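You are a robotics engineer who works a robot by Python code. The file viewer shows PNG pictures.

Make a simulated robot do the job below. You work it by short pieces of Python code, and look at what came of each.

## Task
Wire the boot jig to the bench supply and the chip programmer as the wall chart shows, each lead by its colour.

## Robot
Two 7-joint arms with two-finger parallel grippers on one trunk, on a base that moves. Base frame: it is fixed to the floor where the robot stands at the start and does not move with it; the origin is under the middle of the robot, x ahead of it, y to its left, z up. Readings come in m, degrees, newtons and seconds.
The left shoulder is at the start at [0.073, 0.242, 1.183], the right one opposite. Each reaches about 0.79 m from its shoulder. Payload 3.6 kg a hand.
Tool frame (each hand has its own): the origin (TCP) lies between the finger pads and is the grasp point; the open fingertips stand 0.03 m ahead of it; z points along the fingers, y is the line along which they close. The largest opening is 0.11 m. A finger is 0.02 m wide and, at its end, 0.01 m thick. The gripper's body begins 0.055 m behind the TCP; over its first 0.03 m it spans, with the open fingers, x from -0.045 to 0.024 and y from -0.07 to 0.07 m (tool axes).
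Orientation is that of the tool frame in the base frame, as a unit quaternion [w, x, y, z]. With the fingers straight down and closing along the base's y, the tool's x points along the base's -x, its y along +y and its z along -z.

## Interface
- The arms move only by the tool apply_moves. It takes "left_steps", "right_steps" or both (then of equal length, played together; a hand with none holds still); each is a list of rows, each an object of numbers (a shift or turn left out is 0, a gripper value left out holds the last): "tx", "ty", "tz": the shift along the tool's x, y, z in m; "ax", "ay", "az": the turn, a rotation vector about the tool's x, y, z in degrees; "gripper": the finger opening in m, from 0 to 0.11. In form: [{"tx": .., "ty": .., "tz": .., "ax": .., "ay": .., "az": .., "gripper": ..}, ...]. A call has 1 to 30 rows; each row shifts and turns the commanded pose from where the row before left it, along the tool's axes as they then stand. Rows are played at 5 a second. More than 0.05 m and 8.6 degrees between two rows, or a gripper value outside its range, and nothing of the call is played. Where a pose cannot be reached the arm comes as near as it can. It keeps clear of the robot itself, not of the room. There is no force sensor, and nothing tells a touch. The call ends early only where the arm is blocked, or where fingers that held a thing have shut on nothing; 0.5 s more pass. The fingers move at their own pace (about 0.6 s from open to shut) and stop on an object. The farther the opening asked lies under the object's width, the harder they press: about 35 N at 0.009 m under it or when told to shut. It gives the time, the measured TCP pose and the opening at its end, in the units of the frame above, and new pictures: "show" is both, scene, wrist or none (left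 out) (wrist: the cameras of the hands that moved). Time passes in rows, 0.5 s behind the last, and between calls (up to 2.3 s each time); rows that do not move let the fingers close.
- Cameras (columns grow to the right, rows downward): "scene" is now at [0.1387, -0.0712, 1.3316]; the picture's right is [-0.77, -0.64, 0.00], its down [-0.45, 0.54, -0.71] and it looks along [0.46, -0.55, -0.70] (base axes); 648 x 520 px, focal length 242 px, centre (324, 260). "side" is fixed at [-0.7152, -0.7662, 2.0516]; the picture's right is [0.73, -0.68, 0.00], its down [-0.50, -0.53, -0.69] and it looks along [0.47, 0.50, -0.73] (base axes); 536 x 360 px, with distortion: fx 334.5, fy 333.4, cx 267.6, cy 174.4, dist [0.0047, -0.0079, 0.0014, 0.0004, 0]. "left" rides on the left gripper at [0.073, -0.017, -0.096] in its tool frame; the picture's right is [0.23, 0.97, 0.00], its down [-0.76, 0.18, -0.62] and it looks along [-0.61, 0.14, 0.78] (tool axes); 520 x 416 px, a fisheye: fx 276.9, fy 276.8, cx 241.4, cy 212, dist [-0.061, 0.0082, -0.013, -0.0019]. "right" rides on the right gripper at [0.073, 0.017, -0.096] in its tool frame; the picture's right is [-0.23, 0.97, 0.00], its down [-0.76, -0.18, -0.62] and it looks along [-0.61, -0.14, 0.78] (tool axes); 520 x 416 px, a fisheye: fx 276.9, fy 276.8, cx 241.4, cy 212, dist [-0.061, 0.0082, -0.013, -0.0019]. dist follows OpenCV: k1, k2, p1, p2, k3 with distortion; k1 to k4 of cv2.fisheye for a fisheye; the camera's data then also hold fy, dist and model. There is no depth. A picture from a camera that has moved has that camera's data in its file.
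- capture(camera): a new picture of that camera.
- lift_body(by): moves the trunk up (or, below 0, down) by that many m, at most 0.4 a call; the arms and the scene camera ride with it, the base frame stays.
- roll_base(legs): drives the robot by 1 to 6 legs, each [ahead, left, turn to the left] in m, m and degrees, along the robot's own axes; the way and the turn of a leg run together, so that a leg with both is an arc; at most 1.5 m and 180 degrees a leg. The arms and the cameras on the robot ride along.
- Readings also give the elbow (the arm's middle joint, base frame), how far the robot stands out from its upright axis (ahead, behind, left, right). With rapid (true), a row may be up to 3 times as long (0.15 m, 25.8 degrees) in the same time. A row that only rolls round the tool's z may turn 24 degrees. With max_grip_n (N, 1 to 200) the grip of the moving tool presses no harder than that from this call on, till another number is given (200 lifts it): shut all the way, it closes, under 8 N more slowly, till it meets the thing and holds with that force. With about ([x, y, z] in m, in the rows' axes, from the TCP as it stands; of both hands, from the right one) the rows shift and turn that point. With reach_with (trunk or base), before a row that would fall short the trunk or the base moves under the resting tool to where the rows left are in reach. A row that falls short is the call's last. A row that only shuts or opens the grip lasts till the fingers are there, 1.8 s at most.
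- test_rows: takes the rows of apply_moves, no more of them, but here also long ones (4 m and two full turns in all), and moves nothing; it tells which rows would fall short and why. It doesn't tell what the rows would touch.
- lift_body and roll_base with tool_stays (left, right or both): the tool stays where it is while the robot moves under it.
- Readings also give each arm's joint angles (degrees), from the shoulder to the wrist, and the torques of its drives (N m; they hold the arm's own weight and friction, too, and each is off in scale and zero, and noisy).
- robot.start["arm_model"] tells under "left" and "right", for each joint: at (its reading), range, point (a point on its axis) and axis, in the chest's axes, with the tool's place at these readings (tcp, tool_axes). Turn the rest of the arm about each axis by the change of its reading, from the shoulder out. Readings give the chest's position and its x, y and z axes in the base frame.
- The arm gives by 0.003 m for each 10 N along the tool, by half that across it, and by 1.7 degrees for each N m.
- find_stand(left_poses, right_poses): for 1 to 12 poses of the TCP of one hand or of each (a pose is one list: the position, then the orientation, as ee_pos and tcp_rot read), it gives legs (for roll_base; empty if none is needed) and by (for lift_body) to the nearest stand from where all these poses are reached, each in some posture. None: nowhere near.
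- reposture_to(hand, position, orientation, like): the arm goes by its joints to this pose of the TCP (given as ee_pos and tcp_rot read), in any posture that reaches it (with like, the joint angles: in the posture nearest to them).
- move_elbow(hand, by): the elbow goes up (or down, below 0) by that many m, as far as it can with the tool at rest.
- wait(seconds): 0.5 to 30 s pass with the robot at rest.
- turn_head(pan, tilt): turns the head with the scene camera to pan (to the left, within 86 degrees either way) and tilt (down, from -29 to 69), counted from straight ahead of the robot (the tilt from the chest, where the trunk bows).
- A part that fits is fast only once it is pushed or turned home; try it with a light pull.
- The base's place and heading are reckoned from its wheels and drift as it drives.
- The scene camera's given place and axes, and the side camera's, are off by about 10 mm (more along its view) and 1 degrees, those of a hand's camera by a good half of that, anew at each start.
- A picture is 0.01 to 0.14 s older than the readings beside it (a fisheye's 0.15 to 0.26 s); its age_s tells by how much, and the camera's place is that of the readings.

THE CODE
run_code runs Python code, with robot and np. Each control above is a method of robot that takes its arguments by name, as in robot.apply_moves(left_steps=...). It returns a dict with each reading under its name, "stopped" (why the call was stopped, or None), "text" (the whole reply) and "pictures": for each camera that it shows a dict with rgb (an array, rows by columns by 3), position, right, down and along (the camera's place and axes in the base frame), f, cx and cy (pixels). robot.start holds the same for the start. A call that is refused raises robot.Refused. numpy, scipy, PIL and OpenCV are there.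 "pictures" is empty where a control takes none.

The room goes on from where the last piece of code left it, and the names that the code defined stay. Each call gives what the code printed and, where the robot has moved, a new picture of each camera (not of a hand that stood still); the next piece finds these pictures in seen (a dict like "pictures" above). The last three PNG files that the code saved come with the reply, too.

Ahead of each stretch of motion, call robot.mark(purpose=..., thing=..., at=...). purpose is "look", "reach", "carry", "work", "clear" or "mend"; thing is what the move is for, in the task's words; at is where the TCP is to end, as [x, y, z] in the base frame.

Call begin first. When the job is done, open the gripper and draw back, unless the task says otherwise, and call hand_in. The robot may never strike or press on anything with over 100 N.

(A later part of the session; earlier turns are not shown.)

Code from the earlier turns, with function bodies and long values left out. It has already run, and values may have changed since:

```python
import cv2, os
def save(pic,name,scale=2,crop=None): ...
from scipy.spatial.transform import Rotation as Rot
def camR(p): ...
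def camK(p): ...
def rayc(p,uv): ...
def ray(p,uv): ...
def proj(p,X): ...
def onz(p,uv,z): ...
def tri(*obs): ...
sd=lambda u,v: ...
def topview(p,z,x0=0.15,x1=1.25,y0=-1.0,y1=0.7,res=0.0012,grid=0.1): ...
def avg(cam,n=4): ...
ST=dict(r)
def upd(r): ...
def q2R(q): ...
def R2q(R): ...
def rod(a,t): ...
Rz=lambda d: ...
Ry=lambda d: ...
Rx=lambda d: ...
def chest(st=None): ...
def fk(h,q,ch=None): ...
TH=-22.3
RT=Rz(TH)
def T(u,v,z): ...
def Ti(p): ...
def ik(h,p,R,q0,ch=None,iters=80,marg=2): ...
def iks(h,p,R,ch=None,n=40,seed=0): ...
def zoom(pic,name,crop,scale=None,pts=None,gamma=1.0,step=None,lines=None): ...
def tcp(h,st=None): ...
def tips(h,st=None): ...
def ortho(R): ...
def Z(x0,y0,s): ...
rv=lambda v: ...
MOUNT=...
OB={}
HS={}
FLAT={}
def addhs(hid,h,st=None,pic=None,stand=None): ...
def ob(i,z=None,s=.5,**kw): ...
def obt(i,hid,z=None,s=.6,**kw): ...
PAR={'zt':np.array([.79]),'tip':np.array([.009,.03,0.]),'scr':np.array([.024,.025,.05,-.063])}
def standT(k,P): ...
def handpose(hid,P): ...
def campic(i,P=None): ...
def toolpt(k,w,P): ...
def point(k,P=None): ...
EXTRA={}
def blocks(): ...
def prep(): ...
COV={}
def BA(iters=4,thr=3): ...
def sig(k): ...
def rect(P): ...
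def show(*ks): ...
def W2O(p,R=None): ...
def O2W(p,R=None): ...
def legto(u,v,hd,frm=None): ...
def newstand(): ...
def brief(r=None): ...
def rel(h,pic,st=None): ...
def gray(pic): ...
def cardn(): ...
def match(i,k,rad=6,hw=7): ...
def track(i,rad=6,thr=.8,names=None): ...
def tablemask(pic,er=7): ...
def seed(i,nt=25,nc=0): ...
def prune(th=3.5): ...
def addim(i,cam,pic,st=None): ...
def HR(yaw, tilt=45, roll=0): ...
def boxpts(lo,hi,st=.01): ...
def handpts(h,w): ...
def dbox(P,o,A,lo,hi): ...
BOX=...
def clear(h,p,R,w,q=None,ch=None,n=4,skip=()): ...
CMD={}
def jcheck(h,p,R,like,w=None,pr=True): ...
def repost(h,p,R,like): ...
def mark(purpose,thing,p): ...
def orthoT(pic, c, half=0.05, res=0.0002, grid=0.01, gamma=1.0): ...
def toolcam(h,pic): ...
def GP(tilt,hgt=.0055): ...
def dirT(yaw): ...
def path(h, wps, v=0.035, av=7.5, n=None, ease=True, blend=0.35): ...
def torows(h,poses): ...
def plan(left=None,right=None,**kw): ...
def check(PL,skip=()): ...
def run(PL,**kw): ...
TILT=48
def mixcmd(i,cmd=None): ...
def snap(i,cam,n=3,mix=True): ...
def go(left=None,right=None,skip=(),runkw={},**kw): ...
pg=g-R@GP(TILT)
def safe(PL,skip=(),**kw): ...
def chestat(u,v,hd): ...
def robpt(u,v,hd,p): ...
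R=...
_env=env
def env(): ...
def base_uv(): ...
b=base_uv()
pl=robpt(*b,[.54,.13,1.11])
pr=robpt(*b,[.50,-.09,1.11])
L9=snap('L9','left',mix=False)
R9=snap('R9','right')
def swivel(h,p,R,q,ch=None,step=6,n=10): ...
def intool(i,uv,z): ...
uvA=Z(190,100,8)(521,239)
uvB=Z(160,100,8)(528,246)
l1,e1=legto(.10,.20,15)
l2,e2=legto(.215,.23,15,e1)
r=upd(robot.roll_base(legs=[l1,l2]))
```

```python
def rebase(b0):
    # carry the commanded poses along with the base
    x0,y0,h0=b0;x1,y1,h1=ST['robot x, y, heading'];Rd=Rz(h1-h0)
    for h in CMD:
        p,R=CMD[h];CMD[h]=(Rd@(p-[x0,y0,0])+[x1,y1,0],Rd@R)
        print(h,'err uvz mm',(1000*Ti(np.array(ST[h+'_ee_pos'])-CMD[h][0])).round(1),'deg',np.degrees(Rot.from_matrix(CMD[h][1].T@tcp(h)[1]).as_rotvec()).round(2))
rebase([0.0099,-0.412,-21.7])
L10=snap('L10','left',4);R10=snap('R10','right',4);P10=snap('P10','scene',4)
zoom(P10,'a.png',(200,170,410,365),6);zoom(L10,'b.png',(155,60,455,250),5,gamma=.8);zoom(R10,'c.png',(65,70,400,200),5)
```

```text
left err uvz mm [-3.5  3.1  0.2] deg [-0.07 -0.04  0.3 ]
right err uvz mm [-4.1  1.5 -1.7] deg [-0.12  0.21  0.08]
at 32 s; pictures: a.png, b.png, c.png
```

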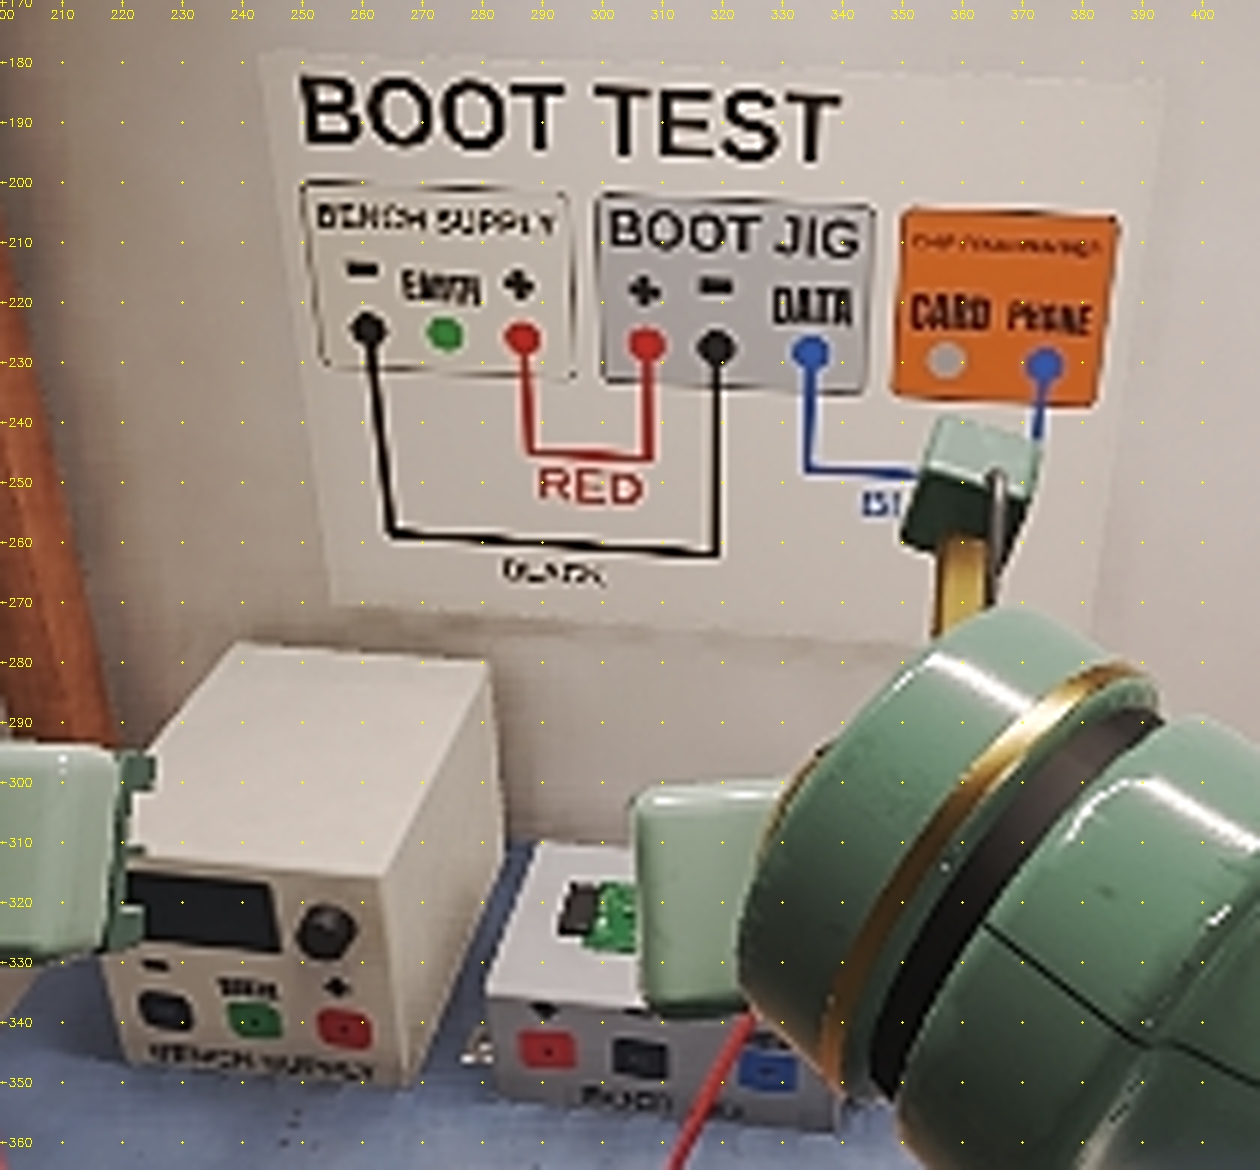

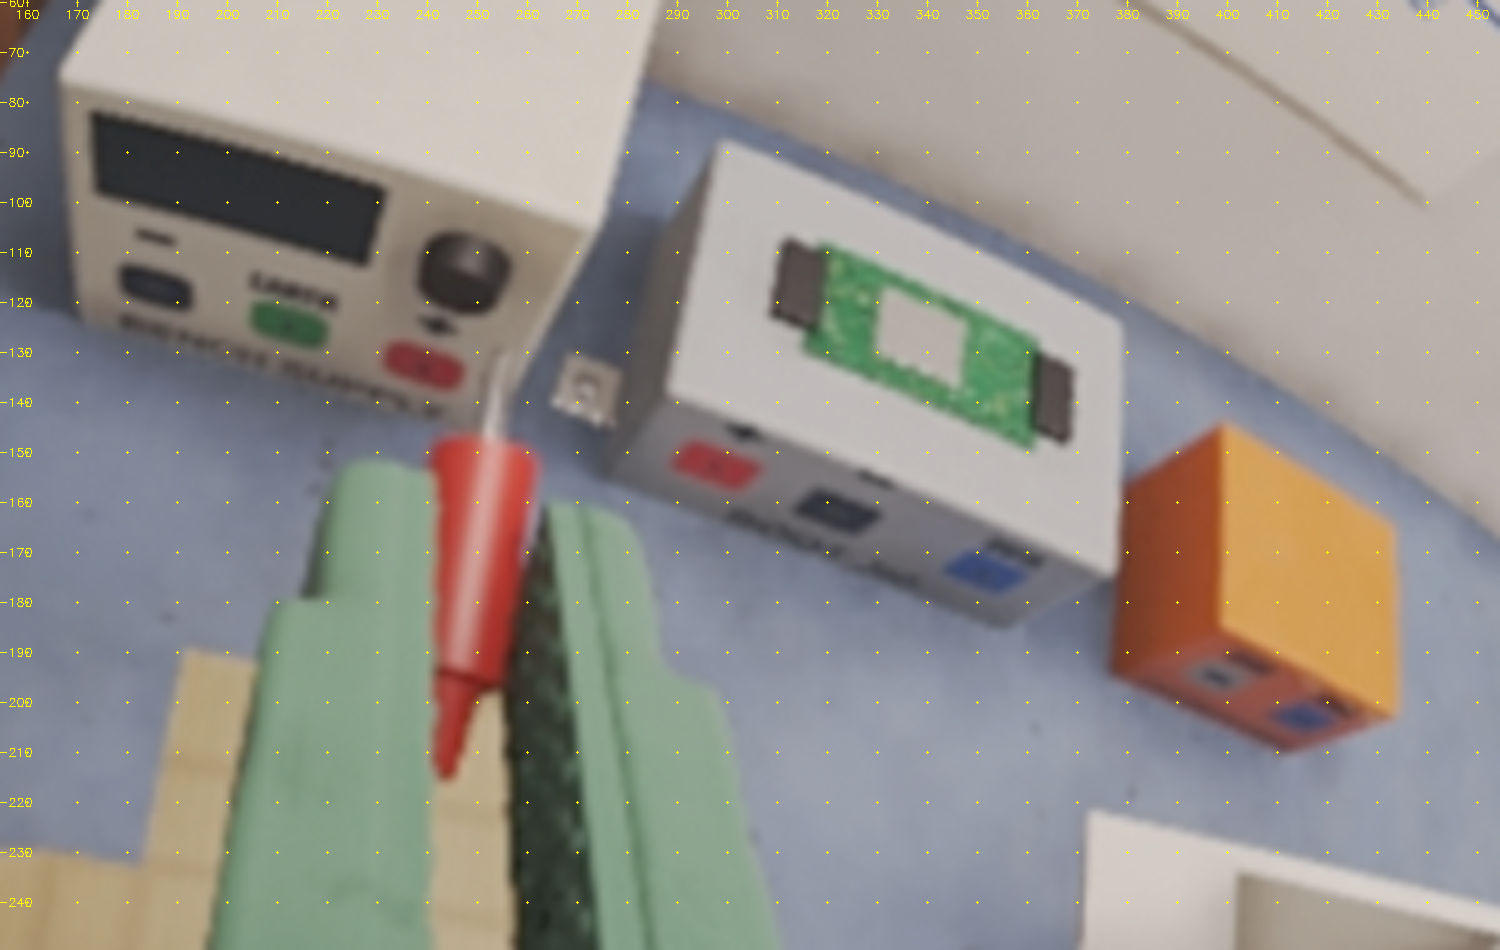

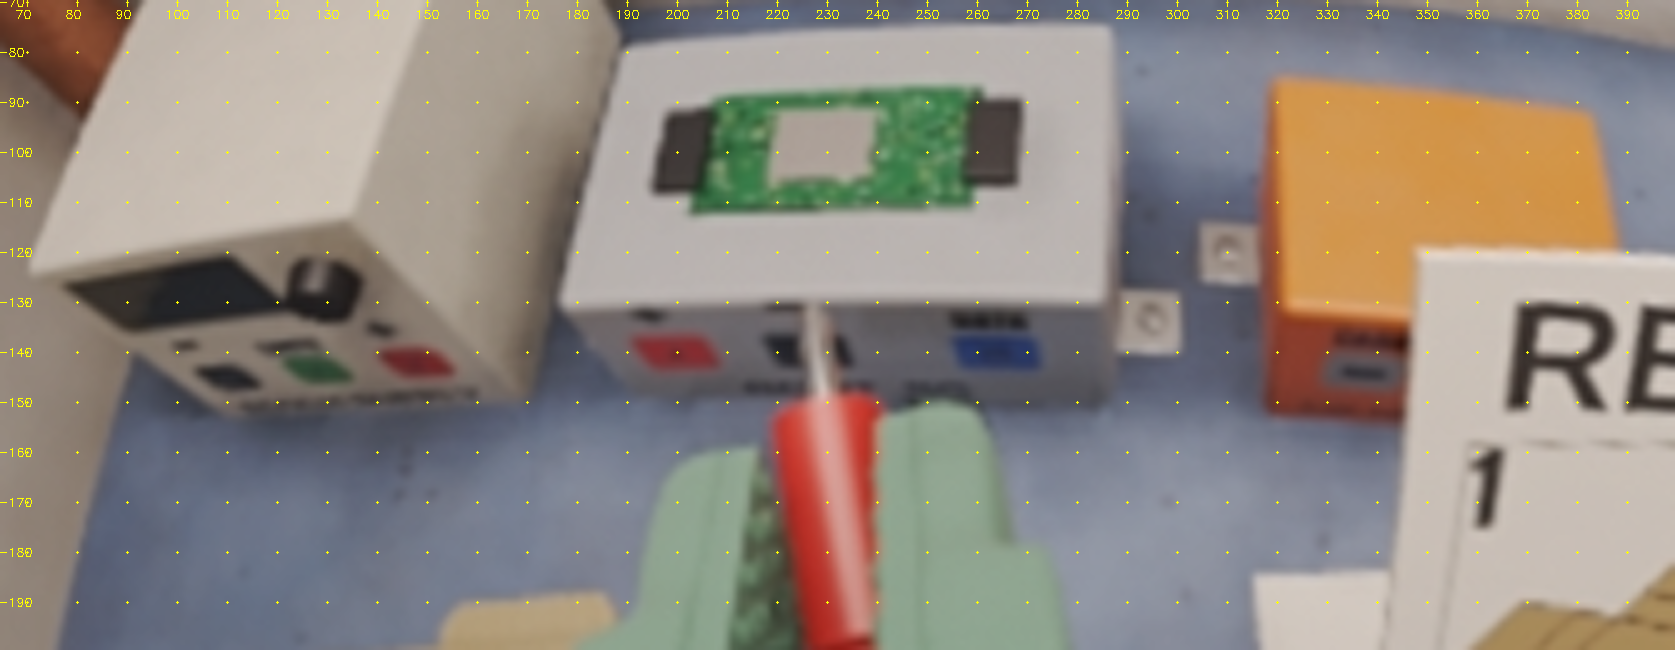

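```python
def meas(h,pic):
    p,R=tcp(h);R2=ortho(camR(pic))@MOUNT[h][1].T;p2=pic['position']-R2@MOUNT[h][0]
    return (p+p2)/2,Rot.from_matrix([R,R2]).mean().as_matrix()
def resync(pics):
    M={h:meas(h,pics[h]) for h in pics}
    a=np.mean([np.degrees(Rot.from_matrix(M[h][1]@CMD[h][1].T).as_rotvec()[2]) for h in M]);Rd=Rz(a)
    t=np.mean([M[h][0]-Rd@CMD[h][0] for h in M],0);t[2]=0
    for h in CMD:
        CMD[h]=(Rd@CMD[h][0]+t,Rd@CMD[h][1])
        if h in M:print(h,'resid mm',(1000*Ti(M[h][0]-CMD[h][0])).round(1))
resync({'left':L10,'right':R10})
for i,h,p in(('L10','left',L10),('R10','right',R10)):addim(i,h,p);mixcmd(i)
ob('P10',Z(200,170,6),.4,sM=(165,1011),sE=(255,1021),sP=(344,1028),jP=(548,1050),jM=(640,1058),jD=(767,1070),sTR=(383,878),jTL=(486,991),w1=(717,554),w2=(808,468),w4=(649,456),sD=(281,953),sBR=(405,1090),jBR=(836,1131),sRR=(489,661))
ob('L10',Z(155,60,5),.4,sM=(155,287),sE=(289,326),sP=(424,367),jP=(716,465),jM=(838,512),jD=(987,572),pC=(1215,676),pP=(1303,716),sTL=(58,76),sTR=(601,232),jTL=(666,390),jTR=(1115,579),sD=(368,268),jRR=(1125,323),jRL=(720,138),pTL=(1219,626),pTR=(1400,716),pRL=(1225,422),pRR=(1397,526),jBR=(1008,630),cRL=(1088,808),pBL=(1109,672))
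ob('R10',Z(65,70,5),.4,sM=(228,377),sE=(317,370),sP=(418,362),jP=(676,353),jD=(997,352),pC=(1362,372),sTL=(27,273),sTR=(352,219),jTL=(557,305),jTR=(1106,303),jRR=(1111,26),jRL=(622,44),pTL=(1284,309),pRL=(1275,77),pRR=(1594,115),cRL=(1253,575),pBL=(1265,412))
for kk in[('P1','sM'),('SD','sM'),('P0','jP'),('SD','jP')]:OB[kk]=(OB[kk][0],1.2)
FLAT['cRL']=(.003,.002)
BA(4,4)
for i in('L10','R10','P10'):track(i,3)
seed('L10',12);seed('R10',12)
for i in('L10','R10','P10'):track(i,3)
BA(3,8);prune();BA(2,4)
print(PAR['s_2'])
show(*'sM sE sP jP jM jD pC pP sTL sTR sRR jTL jTR jRR jRL pTL pTR pRL pRR cRL cTL cBL'.split())
```

```text
left resid mm [ 0.2  0.5 -0.5]
right resid mm [-0.2 -0.5 -2.7]
chi2 565.3 obs 683 zt 0.7975 +- 0.0008
L10 tracked 3 median shift [-0.1179  2.0817]
R10 tracked 3 median shift [-0.2416  0.3741]
P10 tracked 14 median shift [0.4069 1.9868]
L10 seeded 11
R10 seeded 6
L10 tracked 7 median shift [-0.1085  0.5751]
R10 tracked 9 median shift [0.0178 0.3741]
P10 tracked 24 median shift [0.0716 1.5083]
chi2 698.3 obs 740 zt 0.7974 +- 0.0008
pruned 1
chi2 636.5 obs 739 zt 0.7975 +- 0.0008
[ 0.0035  0.0009 -0.0036]
sM [1.0444 0.1884 0.8383] uvz [0.8948 0.5706 0.8383] sd [0.0019 0.0013 0.0018]
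sE [1.0264 0.1466 0.8387] uvz [0.894  0.5251 0.8387] sd [0.0017 0.0012 0.0017]
sP [1.0099 0.1051 0.8383] uvz [0.8945 0.4804 0.8383] sd [0.0016 0.0012 0.0016]
jP [0.9719 0.0132 0.8382] uvz [0.8942 0.381  0.8382] sd [0.0014 0.0011 0.0015]
jM [ 0.9545 -0.028   0.8392] uvz [0.8937 0.3363 0.8392] sd [0.0017 0.0015 0.0023]
jD [ 0.9315 -0.0835  0.8394] uvz [0.8936 0.2762 0.8394] sd [0.0014 0.0011 0.0016]
pC [ 0.8889 -0.1886  0.8371] uvz [0.894  0.1629 0.8371] sd [0.0013 0.0015 0.002 ]
pP [ 0.8759 -0.2843  0.7965] uvz [0.9182 0.0693 0.7965] sd [0.05   0.373  0.3292]
sTL [1.0553 0.2142 0.9367] uvz [0.8951 0.5986 0.9367] sd [0.0019 0.0013 0.0015]
sTR [0.9976 0.0777 0.9364] uvz [0.8935 0.4504 0.9364] sd [0.0015 0.0011 0.0012]
sRR [ 1.3882 -0.0071  0.7983] uvz [1.2871 0.5202 0.7983] sd [0.4235 0.0336 0.2637]
jTL [0.9836 0.0398 0.8715] uvz [0.895  0.4101 0.8715] sd [0.0015 0.0011 0.0014]
jTR [ 0.9185 -0.1158  0.8712] uvz [0.8938 0.2414 0.8712] sd [0.0013 0.0012 0.0016]
jRR [ 1.018  -0.1561  0.8732] uvz [1.0011 0.2418 0.8732] sd [0.0017 0.0014 0.0017]
jRL [ 1.0834 -0.0013  0.8722] uvz [1.0028 0.4099 0.8722] sd [0.0018 0.0013 0.0016]
pTL [ 0.9005 -0.1638  0.8703] uvz [0.8953 0.1902 0.8703] sd [0.0013 0.0013 0.0018]
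pTR [ 0.8704 -0.3644  0.7963] uvz [ 0.9435 -0.0069  0.7963] sd [0.0418 0.3973 0.3007]
pRL [ 0.9802 -0.1972  0.8724] uvz [0.9818 0.1895 0.8724] sd [0.0016 0.0015 0.0018]
pRR [ 0.9391 -0.297   0.8721] uvz [0.9816 0.0816 0.8721] sd [0.0017 0.0022 0.0022]
cRL [ 0.8492 -0.1382  0.8005] uvz [0.8381 0.1943 0.8005] sd [0.0012 0.0012 0.0016]
cTL [ 0.8066 -0.1273  1.0622] uvz [0.7946 0.1883 1.0622] sd [0.0023 0.001  0.0014]
cBL [ 0.6629 -0.086   0.8011] uvz [0.646  0.172  0.8011] sd [0.0013 0.0009 0.0013]
at 32 s; pictures: none, as the robot has not moved
```

```python
CMD['right']=(CMD['right'][0]+[0,0,-.001],CMD['right'][1])
for k in('pP','pTR'):
    PAR['p_'+k]=T(.894,.1,.85);EXTRA['face'+k]=(['p_'+k,'p_pC'],lambda P,k=k:Ti(P['p_'+k]-P['p_pC'])[:1]/.0005)
OB.pop(('P10','sRR'));PAR.pop('p_sRR')
BA(3,4);show('pP','pTR')
BOX.update(supply=([.894,.45,.79],[1.085,.60,.937]),jig=([.894,.241,.79],[1.003,.411,.872]),prog=([.894,.081,.79],[.982,.19,.872]),knob=([.878,.465,.885],[.894,.495,.915]))
PIN={'left':'pinA','right':'pinB'}
def pinpose(h,X,R): return np.asarray(X)-R@PAR['t_'+PIN[h]],R
R=HR(0,TILT)
mark('carry','red lead',pinpose('left',point('sP'),R)[0])
go(left=[pinpose('left',T(.83,.485,.92),R),pinpose('left',point('sP')+T(-.02,0,0),R)],right=[pinpose('right',T(.80,.31,.95),HR(4,TILT)),pinpose('right',T(.855,.33,.845),R)],v=.035)
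L11=snap('L11','left',4);R11=snap('R11','right',4)
```

```text
chi2 636.5 obs 738 zt 0.7975 +- 0.0008
pP [ 0.8694 -0.2361  0.839 ] uvz [0.894  0.1114 0.839 ] sd [0.0013 0.0029 0.0028]
pTR [ 0.8594 -0.2605  0.8749] uvz [0.894  0.0851 0.8749] sd [0.0013 0.0031 0.0026]
left 9 rows; q [  44.   14.  -38.   81.   33.  -68. -138.] err 0 [((0.036, 8), ('finger', 'table')), ((0.039, 7), ('finger', 'knob')), ((0.04, 8), ('finger', 'supply')), ((0.047, 4), ('upper', 'post')), ((0.062, 4), ('fore', 'post'))]
right 9 rows; q [  63.    7.  -77.   80.   38. -103.  -63.] err 0 [((0.043, 8), ('finger', 'table')), ((0.056, 8), ('fore', 'card')), ((0.058, 8), ('finger', 'jig')), ((0.068, 4), ('body', 'card')), ((0.071, 0), ('finger', 'card'))]
every row is in reach
t 35.0 base [0.2782, 0.1049, -7.2] chest [0.3337, 0.0975, 1.1863] out [0.685, 0.323, 0.374, 0.321]
left [0.9418, 0.1328, 0.8599] uvz [0.8249 0.4802 0.8599] w 0.01 q [44.5, 13.9, -38.1, 81.6, 32.7, -68.3, -137.8] tau [15.3, -0.13, 4.04, 6.21, -0.13, 0.53, 0.11] elb [0.41 0.56 0.95]
right [0.868, -0.0023, 0.8678] uvz [0.8073 0.3273 0.8678] w 0.0109 q [64.4, 7.7, -78.5, 80.4, 39.7, -102.7, -61.9] tau [11.92, -2.46, 6.69, 4.26, -0.71, -0.48, 0.0] elb [0.61 0.04 1.01]
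left err uvz mm [-0.3 -0.  -0.7] deg [ 0.47 -0.    0.07]
right err uvz mm [ 0.3 -2.   0.3] deg [0.3  0.29 0.02]
at 35 s; pictures: scene, right, left, side
```

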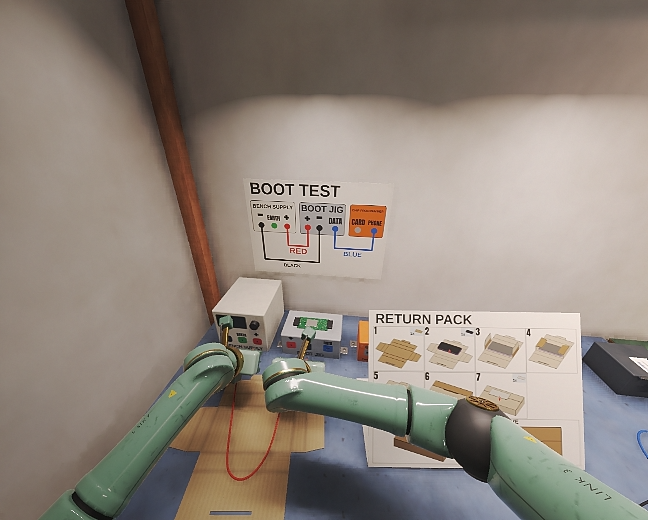

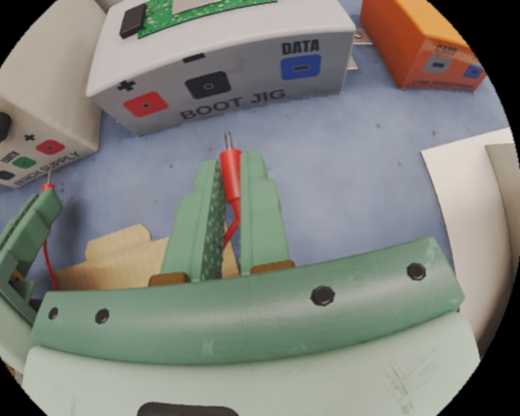

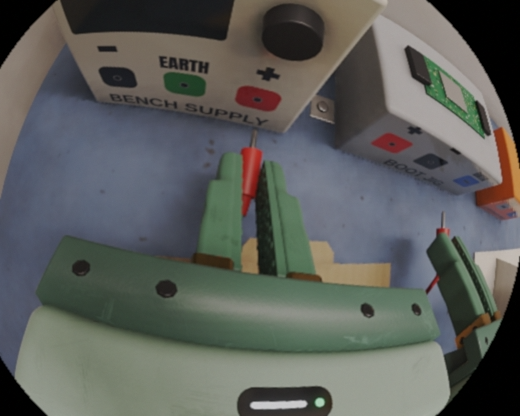

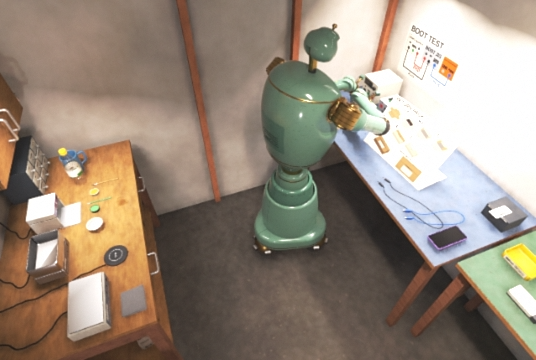

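```python
from scipy.ndimage import binary_fill_holes,label
def faceview(ci,X,half=.022,res=.0002):
    g=np.arange(half,-half-1e-9,-res);V,Zz=np.meshgrid(g,g)
    uv=proj(ci,X+np.c_[np.zeros(V.size),V.ravel(),Zz.ravel()]@RT.T).astype(np.float32).reshape(*V.shape,2)
    return cv2.remap(ci['rgb'],uv[...,0],uv[...,1],cv2.INTER_CUBIC),V,Zz
def plate(i,k):
    ci=campic(i);X=point(k);im,V,Zz=faceview(ci,X);f=im.astype(float);m=np.maximum(abs(V),abs(Zz))
    cin=np.median(f[(m>.005)&(m<.008)],0);cout=np.median(f[(abs(V)>.017)&(abs(Zz)<.01)],0)
    a=((f-cout)@(cin-cout))/((cin-cout)@(cin-cout));lb,n=label(cv2.morphologyEx((a>.5).astype(np.uint8),cv2.MORPH_OPEN,np.ones((15,15),np.uint8)))
    j=np.bincount(lb[(m<.008)&(lb>0)]).argmax();M=binary_fill_holes(lb==j);dv,dz=V[M].mean(),Zz[M].mean()
    im=(255*(im/255.)**.7).astype(np.uint8);cs,_=cv2.findContours(M.astype(np.uint8),cv2.RETR_EXTERNAL,cv2.CHAIN_APPROX_NONE);cv2.drawContours(im,cs,-1,(255,255,0),1)
    c=(int(round((.022-dv)/.0002)),int(round((.022-dz)/.0002)));cv2.circle(im,c,1,(255,255,0),-1);cv2.putText(im,i+' '+k,(3,12),0,.45,(255,255,255),1)
    return proj(ci,X+T(0,dv,dz))[0],im,(dv,dz,np.ptp(V[M]),np.ptp(Zz[M]))
def plates(spec,name='a.png',s=.3):
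    ims=[]
    for i,ks in spec.items():
        for k in ks.split():
            uv,im,d=plate(i,k);OB[(i,k)]=(uv,s);ims.append(im);print(i,k,uv.round(1),(1000*np.array(d)).round(1))
    while len(ims)%6 and len(ims)>6:ims.append(ims[0]*0)
    save(np.vstack([np.hstack(ims[a:a+6]) for a in range(0,len(ims),6)]),name,1)
plates({'L11':'sM sE sP jP jM jD','R11':'sE sP jP jM jD pC','L10':'sM sE sP jP jM jD pP','R10':'sE sP jP jD'})
zoom(R11,'b.png',(20,130,80,200),12,proj(campic('R11'),point('@L11:pinA')));zoom(L11,'c.png',(420,195,470,245),12,proj(campic('L11'),point('@R11:pinB')),.7)
```

```text
L11 sM [117.3  77.1] [ 0.4  1.2 25.2 23.2]
L11 sE [184.1  84.4] [ 1.4  1.8 25.2 23.2]
L11 sP [257.   98.8] [ 2.1  1.5 25.4 23.4]
L11 jP [391.5 143.3] [ 3.1  2.1 25.6 23.6]
L11 jM [430.5 161.5] [ 4.1  1.8 26.  23.6]
L11 jD [465.8 181. ] [ 5.5  1.6 25.8 24. ]
R11 sE [ 23.7 162.5] [-2.6  1.3 24.6 23.2]
R11 sP [ 49.7 147.3] [-0.9  0.8 25.  23.8]
R11 jP [145.5 104.7] [-0.4  0.9 25.8 23.4]
R11 jM [208.2  85.4] [-0.2  0.3 25.8 23.4]
R11 jD [300.5  67.3] [ 0.5 -0.1 25.8 23.8]
R11 pC [437.6  64.5] [-0.3  1.  26.2 24.2]
L10 sM [185.6 117.2] [-0.1 -0.9 25.6 23.4]
L10 sE [212.3 124.7] [ 0.1 -0.2 25.4 24.6]
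L10 sP [239.1 132.8] [ 0.5 -0.6 25.6 23.6]
L10 jP [297.6 152.8] [ 0.1 -0.2 26.2 23.6]
L10 jM [321.8 162.1] [ 0.3 -0.9 25.8 23.4]
L10 jD [352.5 173.4] [ 0.8  3.  26.  36.2]
L10 pP [416.2 202.9] [-1.6  1.6 26.8 36.2]
R10 sE [126.9 142.7] [-0.5  5.  25.6 32.8]
R10 sP [147.6 142.2] [ 0.9  0.3 25.  23.8]
R10 jP [199.8 140.1] [ 0.3 -0.3 26.2 24.4]
R10 jD [263.5 138.6] [ 0.3  4.4 25.6 34.2]
at 35 s; pictures: a.png, b.png, c.png
```

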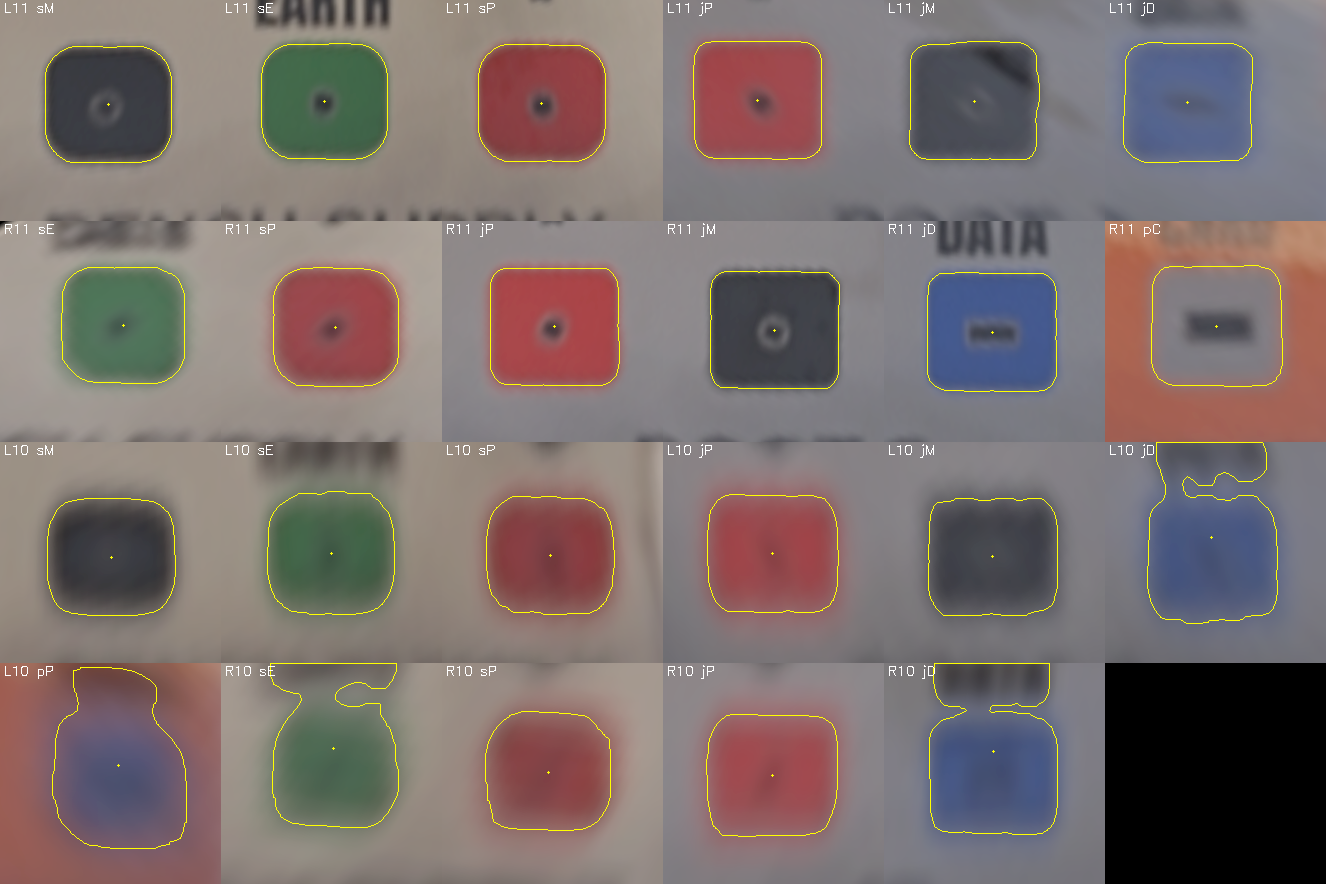

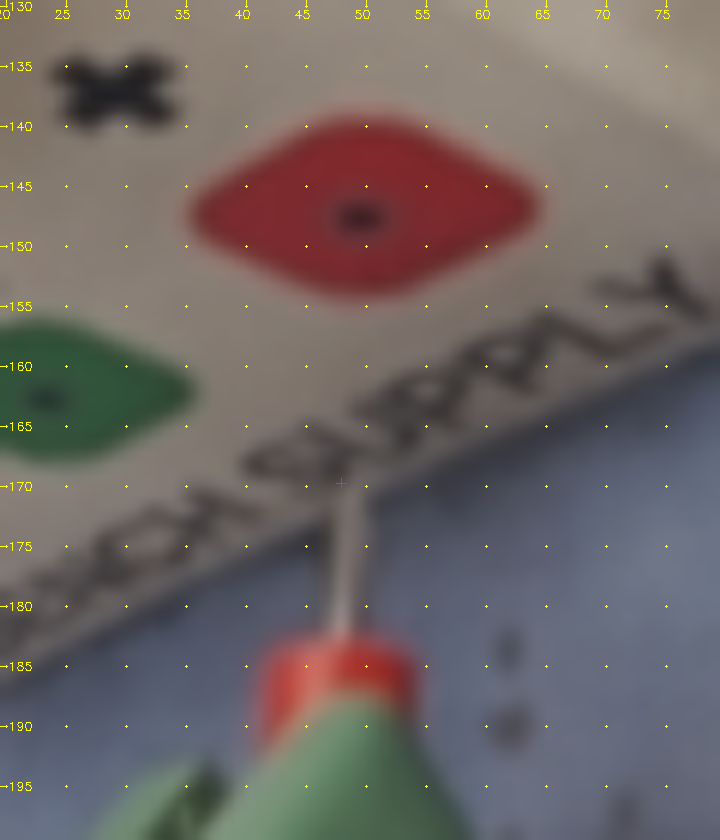

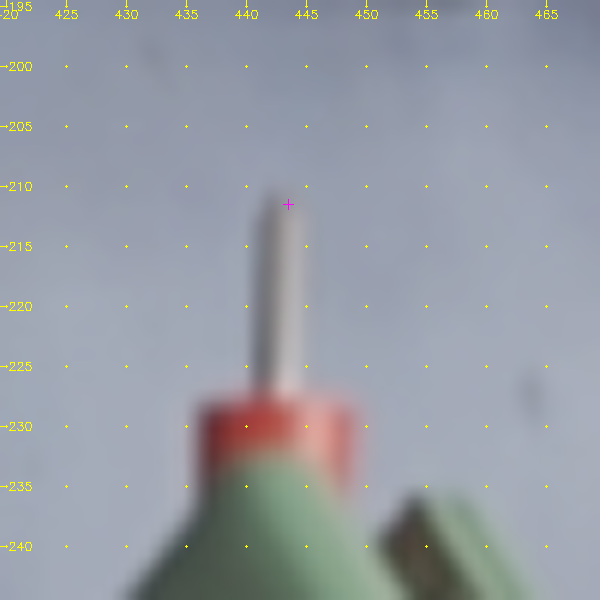

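```python
ob('L10',Z(155,60,5),.4,jD=(987,572),pP=(1303,716));ob('R10',Z(65,70,5),.4,sE=(317,370),jD=(997,352))
obt('L11','L11',None,.3,pinA=uvA);obt('R11','R11',None,.3,pinB=uvB)
obt('R11','L11',Z(20,130,12),.6,pinA=(349,476));obt('L11','R11',Z(420,195,12),.4,pinB=(284,189))
EXTRA['level']=(['p_'+k for k in 'sM sE sP jP jM jD pC pP'.split()],lambda P:np.array([P['p_'+a][2]-P['p_'+b][2] for a,b in[('sM','sE'),('sE','sP'),('jP','jM'),('jM','jD'),('pC','pP')]])/.0001)
for i in('L11','R11'):track(i,5)
BA(3,8);seed('R11',14);seed('L11',10)
for i in('L11','R11','L10','R10'):track(i,3)
BA(3,8);prune();BA(2,3.5)
show(*'sM sE sP jP jM jD pC pP'.split())
for k in('m_left','m_right','h_L10','h_R10','h_L11','h_R11','t_pinA','t_pinB','s_2'):print(k,PAR[k])
def off(sock,pin):
    f=lambda:Ti(point(sock)-point(pin));d=f();hid,n=pin[1:].split(':');cols=[];J=[]
    for k in('p_'+sock,'h_'+hid,'t_'+n,'s_%d'%HS[hid]['stand']):
        for j in range(len(PAR[k])):
            PAR[k][j]+=1e-6;J.append((f()-d)/1e-6);PAR[k][j]-=1e-6;cols.append(COV['idx'][k].start+j)
    J=np.array(J).T;print('socket - pin, uvz mm',(d*1000).round(2),'sd',(1000*np.sqrt(np.diag(J@COV['C'][np.ix_(cols,cols)]@J.T))).round(2));return d
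d=off('sP','@L11:pinA')
zoom(L11,'b.png',(215,75,295,220),6,proj(campic('L11'),point('@L11:pinA')),.7)
```

```text
L11 tracked 3 median shift [-1.2184 -1.0468]
R11 tracked 2 median shift [ 0.2964 -0.8352]
chi2 669.4 obs 759 zt 0.7972 +- 0.0008
R11 seeded 9
L11 seeded 10
L11 tracked 9 median shift [0.5621 0.2427]
R11 tracked 5 median shift [ 0.1734 -0.1542]
L10 tracked 17 median shift [0.1808 0.0382]
R10 tracked 24 median shift [-0.0523  0.3862]
chi2 976.8 obs 813 zt 0.7973 +- 0.0008
  res ('R10', 'S13') [7.  9.3]
pruned 5
chi2 725.2 obs 808 zt 0.7974 +- 0.0008
sM [1.045  0.1883 0.8379] uvz [0.8954 0.5708 0.8379] sd [0.0013 0.0011 0.0008]
sE [1.0278 0.1468 0.8379] uvz [0.8952 0.5258 0.8379] sd [0.0012 0.0011 0.0008]
sP [1.0108 0.1055 0.8379] uvz [0.8952 0.4812 0.8379] sd [0.0012 0.0011 0.0008]
jP [0.9729 0.0129 0.8375] uvz [0.8952 0.3811 0.8375] sd [0.0011 0.001  0.0008]
jM [ 0.9557 -0.0288  0.8375] uvz [0.8951 0.336  0.8375] sd [0.0011 0.001  0.0008]
jD [ 0.9328 -0.0842  0.8375] uvz [0.895  0.276  0.8375] sd [0.001  0.001  0.0008]
pC [ 0.8892 -0.1886  0.8379] uvz [0.8942 0.1629 0.8379] sd [0.001  0.0013 0.0012]
pP [ 0.8697 -0.2365  0.8379] uvz [0.8944 0.1112 0.8379] sd [0.0011 0.0019 0.0012]
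m_left [-0.0032 -0.0008  0.0004 -0.0139 -0.0026 -0.0087]
m_right [ 0.0042  0.0006  0.007   0.003  -0.0002  0.006 ]
h_L10 [ 0.0005  0.0001 -0.0007  0.001  -0.0004  0.0018]
h_R10 [-0.0001  0.0004 -0.0005 -0.0002 -0.0004  0.0002]
h_L11 [-0.0005 -0.0003 -0.0002  0.0007  0.001   0.0018]
h_R11 [-0.0001 -0.0001 -0.0003  0.0034  0.0007  0.0001]
t_pinA [ 0.0165 -0.0002  0.0517]
t_pinB [ 0.0153 -0.0008  0.051 ]
s_2 [ 0.0032 -0.0006 -0.0023]
socket - pin, uvz mm [20.94  1.77  0.49] sd [0.36 0.21 0.56]
at 35 s; pictures: b.png
```

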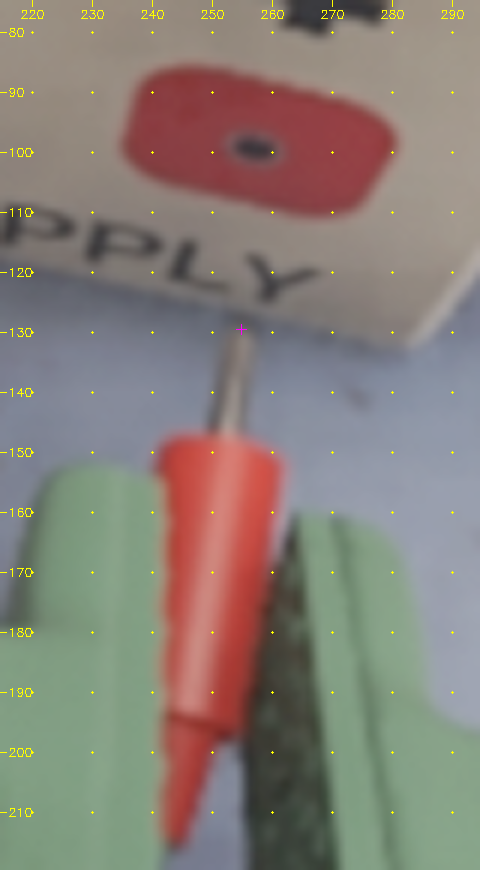

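```python
def nudge(h,d,n=2,w=None,**kw):
    p,R=O2W(*CMD[h]);PL={h:path(h,[(p+T(*d),R,w)],n=n,ease=n>2)};return run(PL,**kw)
mark('work','red lead into the bench supply',pinpose('left',point('sP')+T(.012,0,0),R)[0])
nudge('left',d-[.0025,0,0],3)
L12=snap('L12','left',4);R12=avg('right',4);addim('R12','right',R12);mixcmd('R12')
zoom(L12,'a.png',(225,100,285,160),12,gamma=.7);zoom(R12,'b.png',(20,125,80,185),12)
```

```text
t 36.0 base [0.2782, 0.1049, -7.2] chest [0.3337, 0.0975, 1.1863] out [0.704, 0.323, 0.366, 0.321]
left [0.9607, 0.1283, 0.8612] uvz [0.844  0.4825 0.8612] w 0.01 q [47.9, 12.4, -38.7, 75.7, 33.2, -65.6, -139.7] tau [16.06, -1.16, 3.63, 6.33, -0.28, 0.62, 0.11] elb [0.43 0.56 0.96]
right [0.868, -0.0023, 0.8677] uvz [0.8074 0.3266 0.8677] w 0.0109 q [64.4, 7.7, -78.5, 80.4, 39.7, -102.7, -61.8] tau [11.93, -2.63, 6.69, 4.42, -0.72, -0.41, -0.03] elb [0.61 0.04 1.01]
left err uvz mm [0.5 1.2 0.1] deg [0.11 0.09 0.06]
at 36 s; pictures: scene, left, side, a.png, b.png
```

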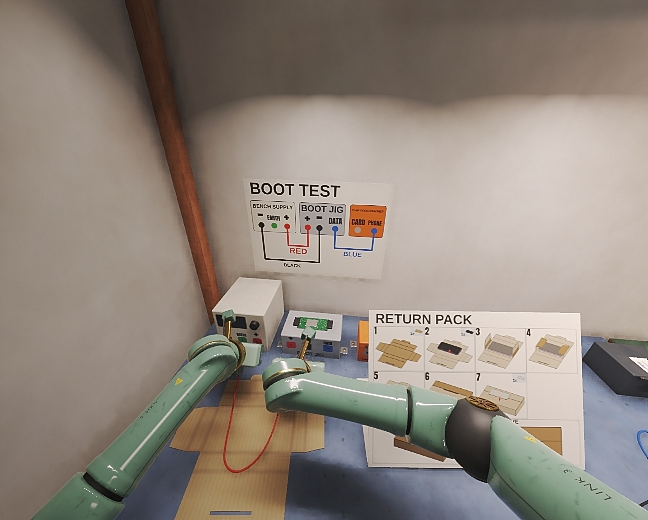

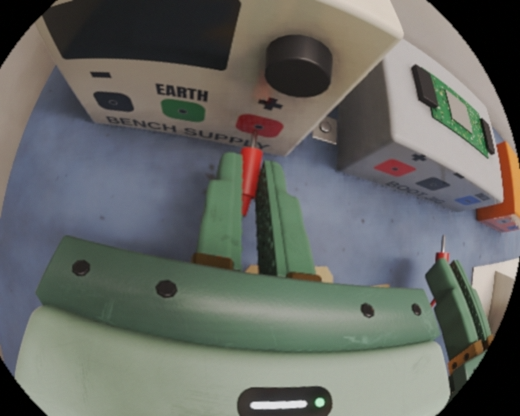

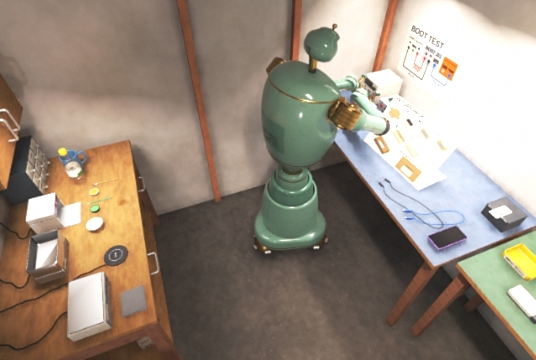

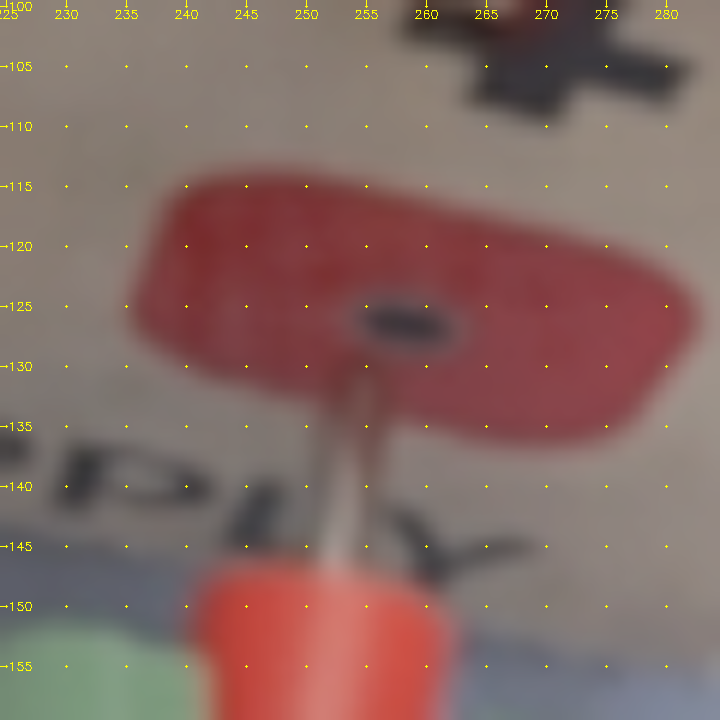

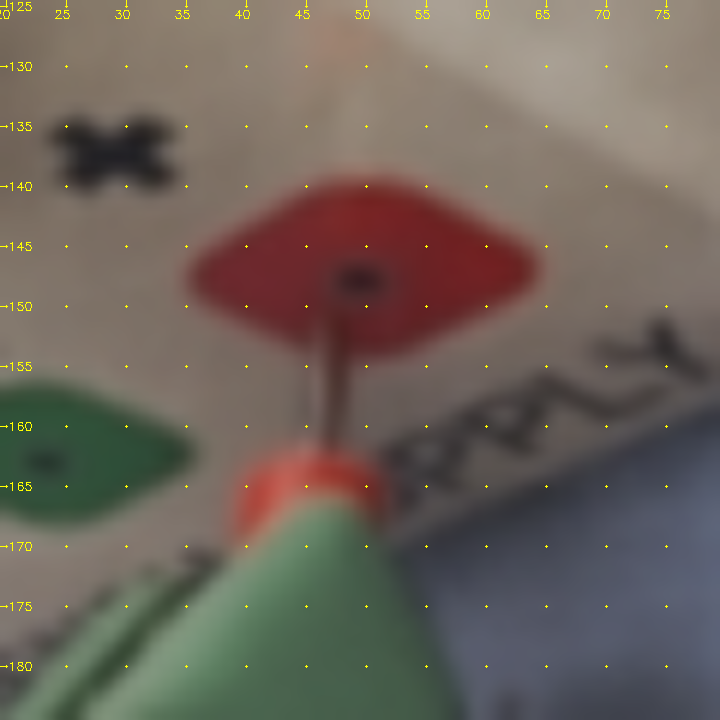

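```python
def off2(X,*views):
    A=[];b=[]
    for i,hole,pin in views:
        ci=campic(i) if isinstance(i,str) else i;u0=proj(ci,X)[0]
        A.append(np.stack([(proj(ci,X+T(*e)*1e-4)[0]-u0)/1e-4 for e in np.eye(3)],1));b.append(np.array(hole)-pin)
    A=np.vstack(A);b=np.concatenate(b);x=np.linalg.lstsq(A,b,rcond=None)[0];print('socket - pin uvz mm',(1000*x).round(2),'res px',(A@x-b).round(2),'sd(.4px)',(400*np.sqrt(np.diag(np.linalg.inv(A.T@A)))).round(2));return x
d2=off2(point('sP'),('L12',(258.2,126.5),uvA),('R12',(49.4,147.8),(46.5,149.3)))
plates({'L12':'sM sE jP jM jD','R12':'sE jP jM jD pC'});ob('L12',None,.3,sP=(258.2,126.4));ob('R12',None,.3,sP=(49.6,147.5))
obt('L12','L12',None,.3,pinA=uvA);obt('R12','L12',None,.5,pinA=(46.5,149.3))
track('L12',5);BA(3,8);prune();BA(2,3.5);d=off('sP','@L12:pinA')
```

```text
socket - pin uvz mm [ 2.53 -1.8  -1.35] res px [-0.35  0.84 -0.35 -1.33] sd(.4px) [0.3  0.21 0.47]
L12 sM [113.2 101.5] [-2.6  3.2 24.8 22.8]
L12 sE [182.7 110.6] [-1.4  3.3 25.  22.8]
L12 jP [394.5 168. ] [ 2.3  3.3 25.4 23.4]
L12 jM [432.7 183.8] [ 3.3  3.3 25.6 23.8]
L12 jD [467.3 200.3] [ 4.5  3.2 26.  23.8]
R12 sE [ 23.7 162.6] [-0.8 -0.1 25.2 24. ]
R12 jP [145.3 104.9] [-0.1 -0.  26.2 23.8]
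R12 jM [208.1  85.6] [-0.1 -0.1 26.2 23.8]
R12 jD [300.4  67.4] [-0.1 -0.2 26.2 24. ]
R12 pC [437.5  64.5] [-0.7 -0.  26.2 24. ]
L12 tracked 15 median shift [ 1.0738 -1.7211]
chi2 857.2 obs 837 zt 0.7974 +- 0.0007
pruned 2
chi2 783.4 obs 835 zt 0.7974 +- 0.0007
  res ('L10', 'S87') [4.5 2.4]
socket - pin, uvz mm [ 3.21 -1.93 -1.38] sd [0.27 0.17 0.44]
at 36 s; pictures: a.png
```

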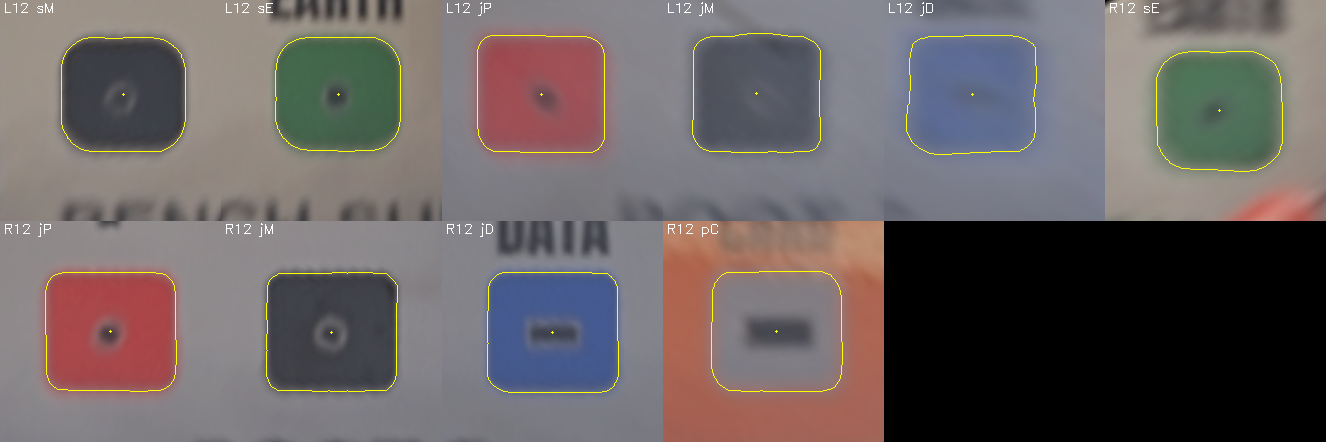

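```python
nudge('left',[.0016,-.0018,-.0013],1)
L13=avg('left',4);R13=avg('right',4)
save(np.hstack([zoom(L13,None,(225,100,285,160),12,gamma=.7),zoom(R13,None,(20,125,80,185),12)]),'a.png',1)
```

```text
t 36.5 base [0.2782, 0.1049, -7.2] chest [0.3338, 0.0974, 1.1863] out [0.705, 0.323, 0.364, 0.321]
left [0.9613, 0.126, 0.861] uvz [0.8452 0.4807 0.861 ] w 0.01 q [48.1, 12.1, -38.9, 75.0, 32.9, -65.1, -139.8] tau [16.0, -1.68, 3.52, 6.75, -0.27, 0.4, 0.22] elb [0.42 0.55 0.96]
right [0.868, -0.0023, 0.8677] uvz [0.8073 0.3267 0.8677] w 0.0109 q [64.4, 7.7, -78.5, 80.4, 39.7, -102.7, -61.8] tau [11.94, -2.45, 6.61, 4.39, -0.73, -0.45, -0.02] elb [0.61 0.04 1.01]
left err uvz mm [0.3 1.1 1.2] deg [0.38 0.16 0.06]
at 36 s; pictures: scene, side, a.png
```

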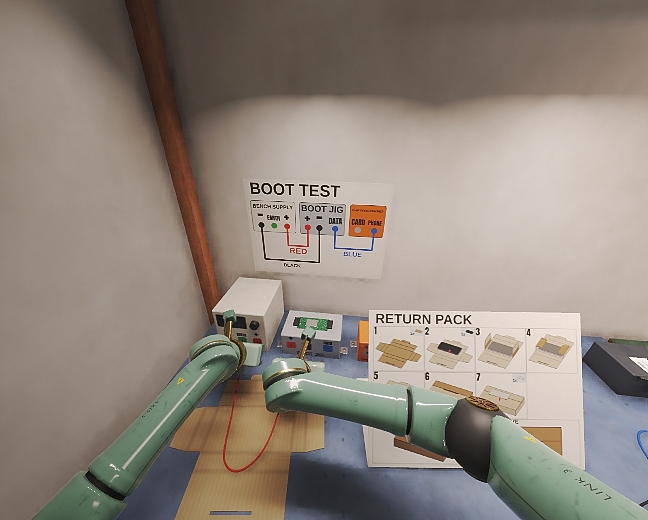

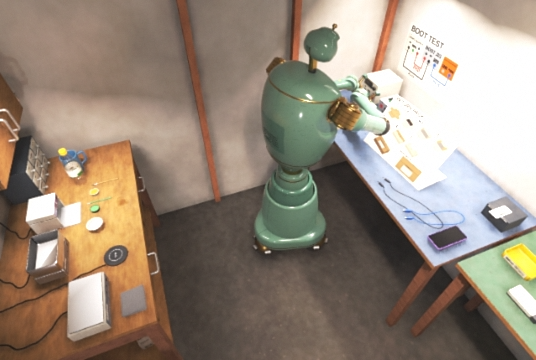

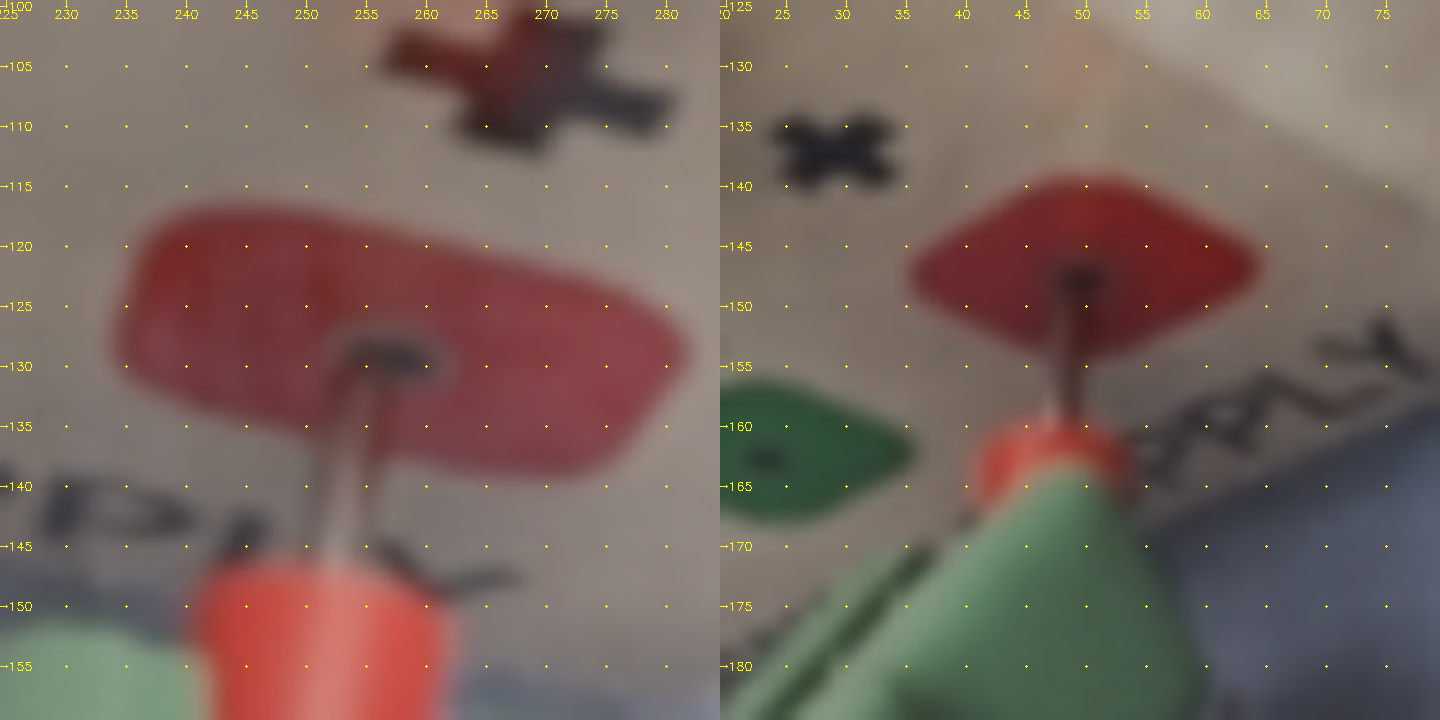

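```python
def steps(h,ds,**kw):
    p,R=O2W(*CMD[h]);ps=[]
    for d in ds:
        p=p+T(*d[:3]);ps.append((*W2O(p,R),d[3] if len(d)>3 else None))
    return run({h:ps},**kw)
def force(h,tau0):
    t,R,pts,ax=fk(h,ST[h+'_joint angles']);X=t+R@PAR['t_'+PIN[h]];J=np.cross(ax,X-pts)
    f=np.linalg.lstsq(J,np.array(ST[h+'_joint torques'])-tau0,rcond=None)[0];print('force by hand, uvz N',Ti(f).round(1))
tau0=np.array(ST['left_joint torques'])
steps('left',[(.001,-.0008,-.0005),(.0025,0,0),(.0025,0,0)]);force('left',tau0)
L13=avg('left',3);R13=avg('right',3)
save(np.hstack([zoom(L13,None,(225,110,285,170),12,gamma=.7),zoom(R13,None,(20,125,80,185),12)]),'a.png',1)
```

```text
t 37.3 base [0.2781, 0.1049, -7.2] chest [0.3334, 0.0977, 1.1863] out [0.708, 0.323, 0.362, 0.321]
left [0.9641, 0.1252, 0.8604] uvz [0.8481 0.4811 0.8604] w 0.0101 q [48.6, 11.6, -39.1, 73.8, 32.5, -64.4, -139.9] tau [14.93, -2.02, 3.22, 5.89, -0.02, 0.66, 0.14] elb [0.43 0.55 0.96]
right [0.8679, -0.0021, 0.8675] uvz [0.8071 0.3268 0.8675] w 0.0109 q [64.4, 7.7, -78.6, 80.3, 39.6, -102.6, -61.9] tau [11.86, -2.95, 6.56, 4.15, -0.75, -0.45, -0.03] elb [0.61 0.04 1.02]
left err uvz mm [-2.8  2.2  1.1] deg [ 0.52  0.   -0.03]
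force by hand, uvz N [ 3.5 -0.6 -3.1]
at 37 s; pictures: scene, side, a.png
```

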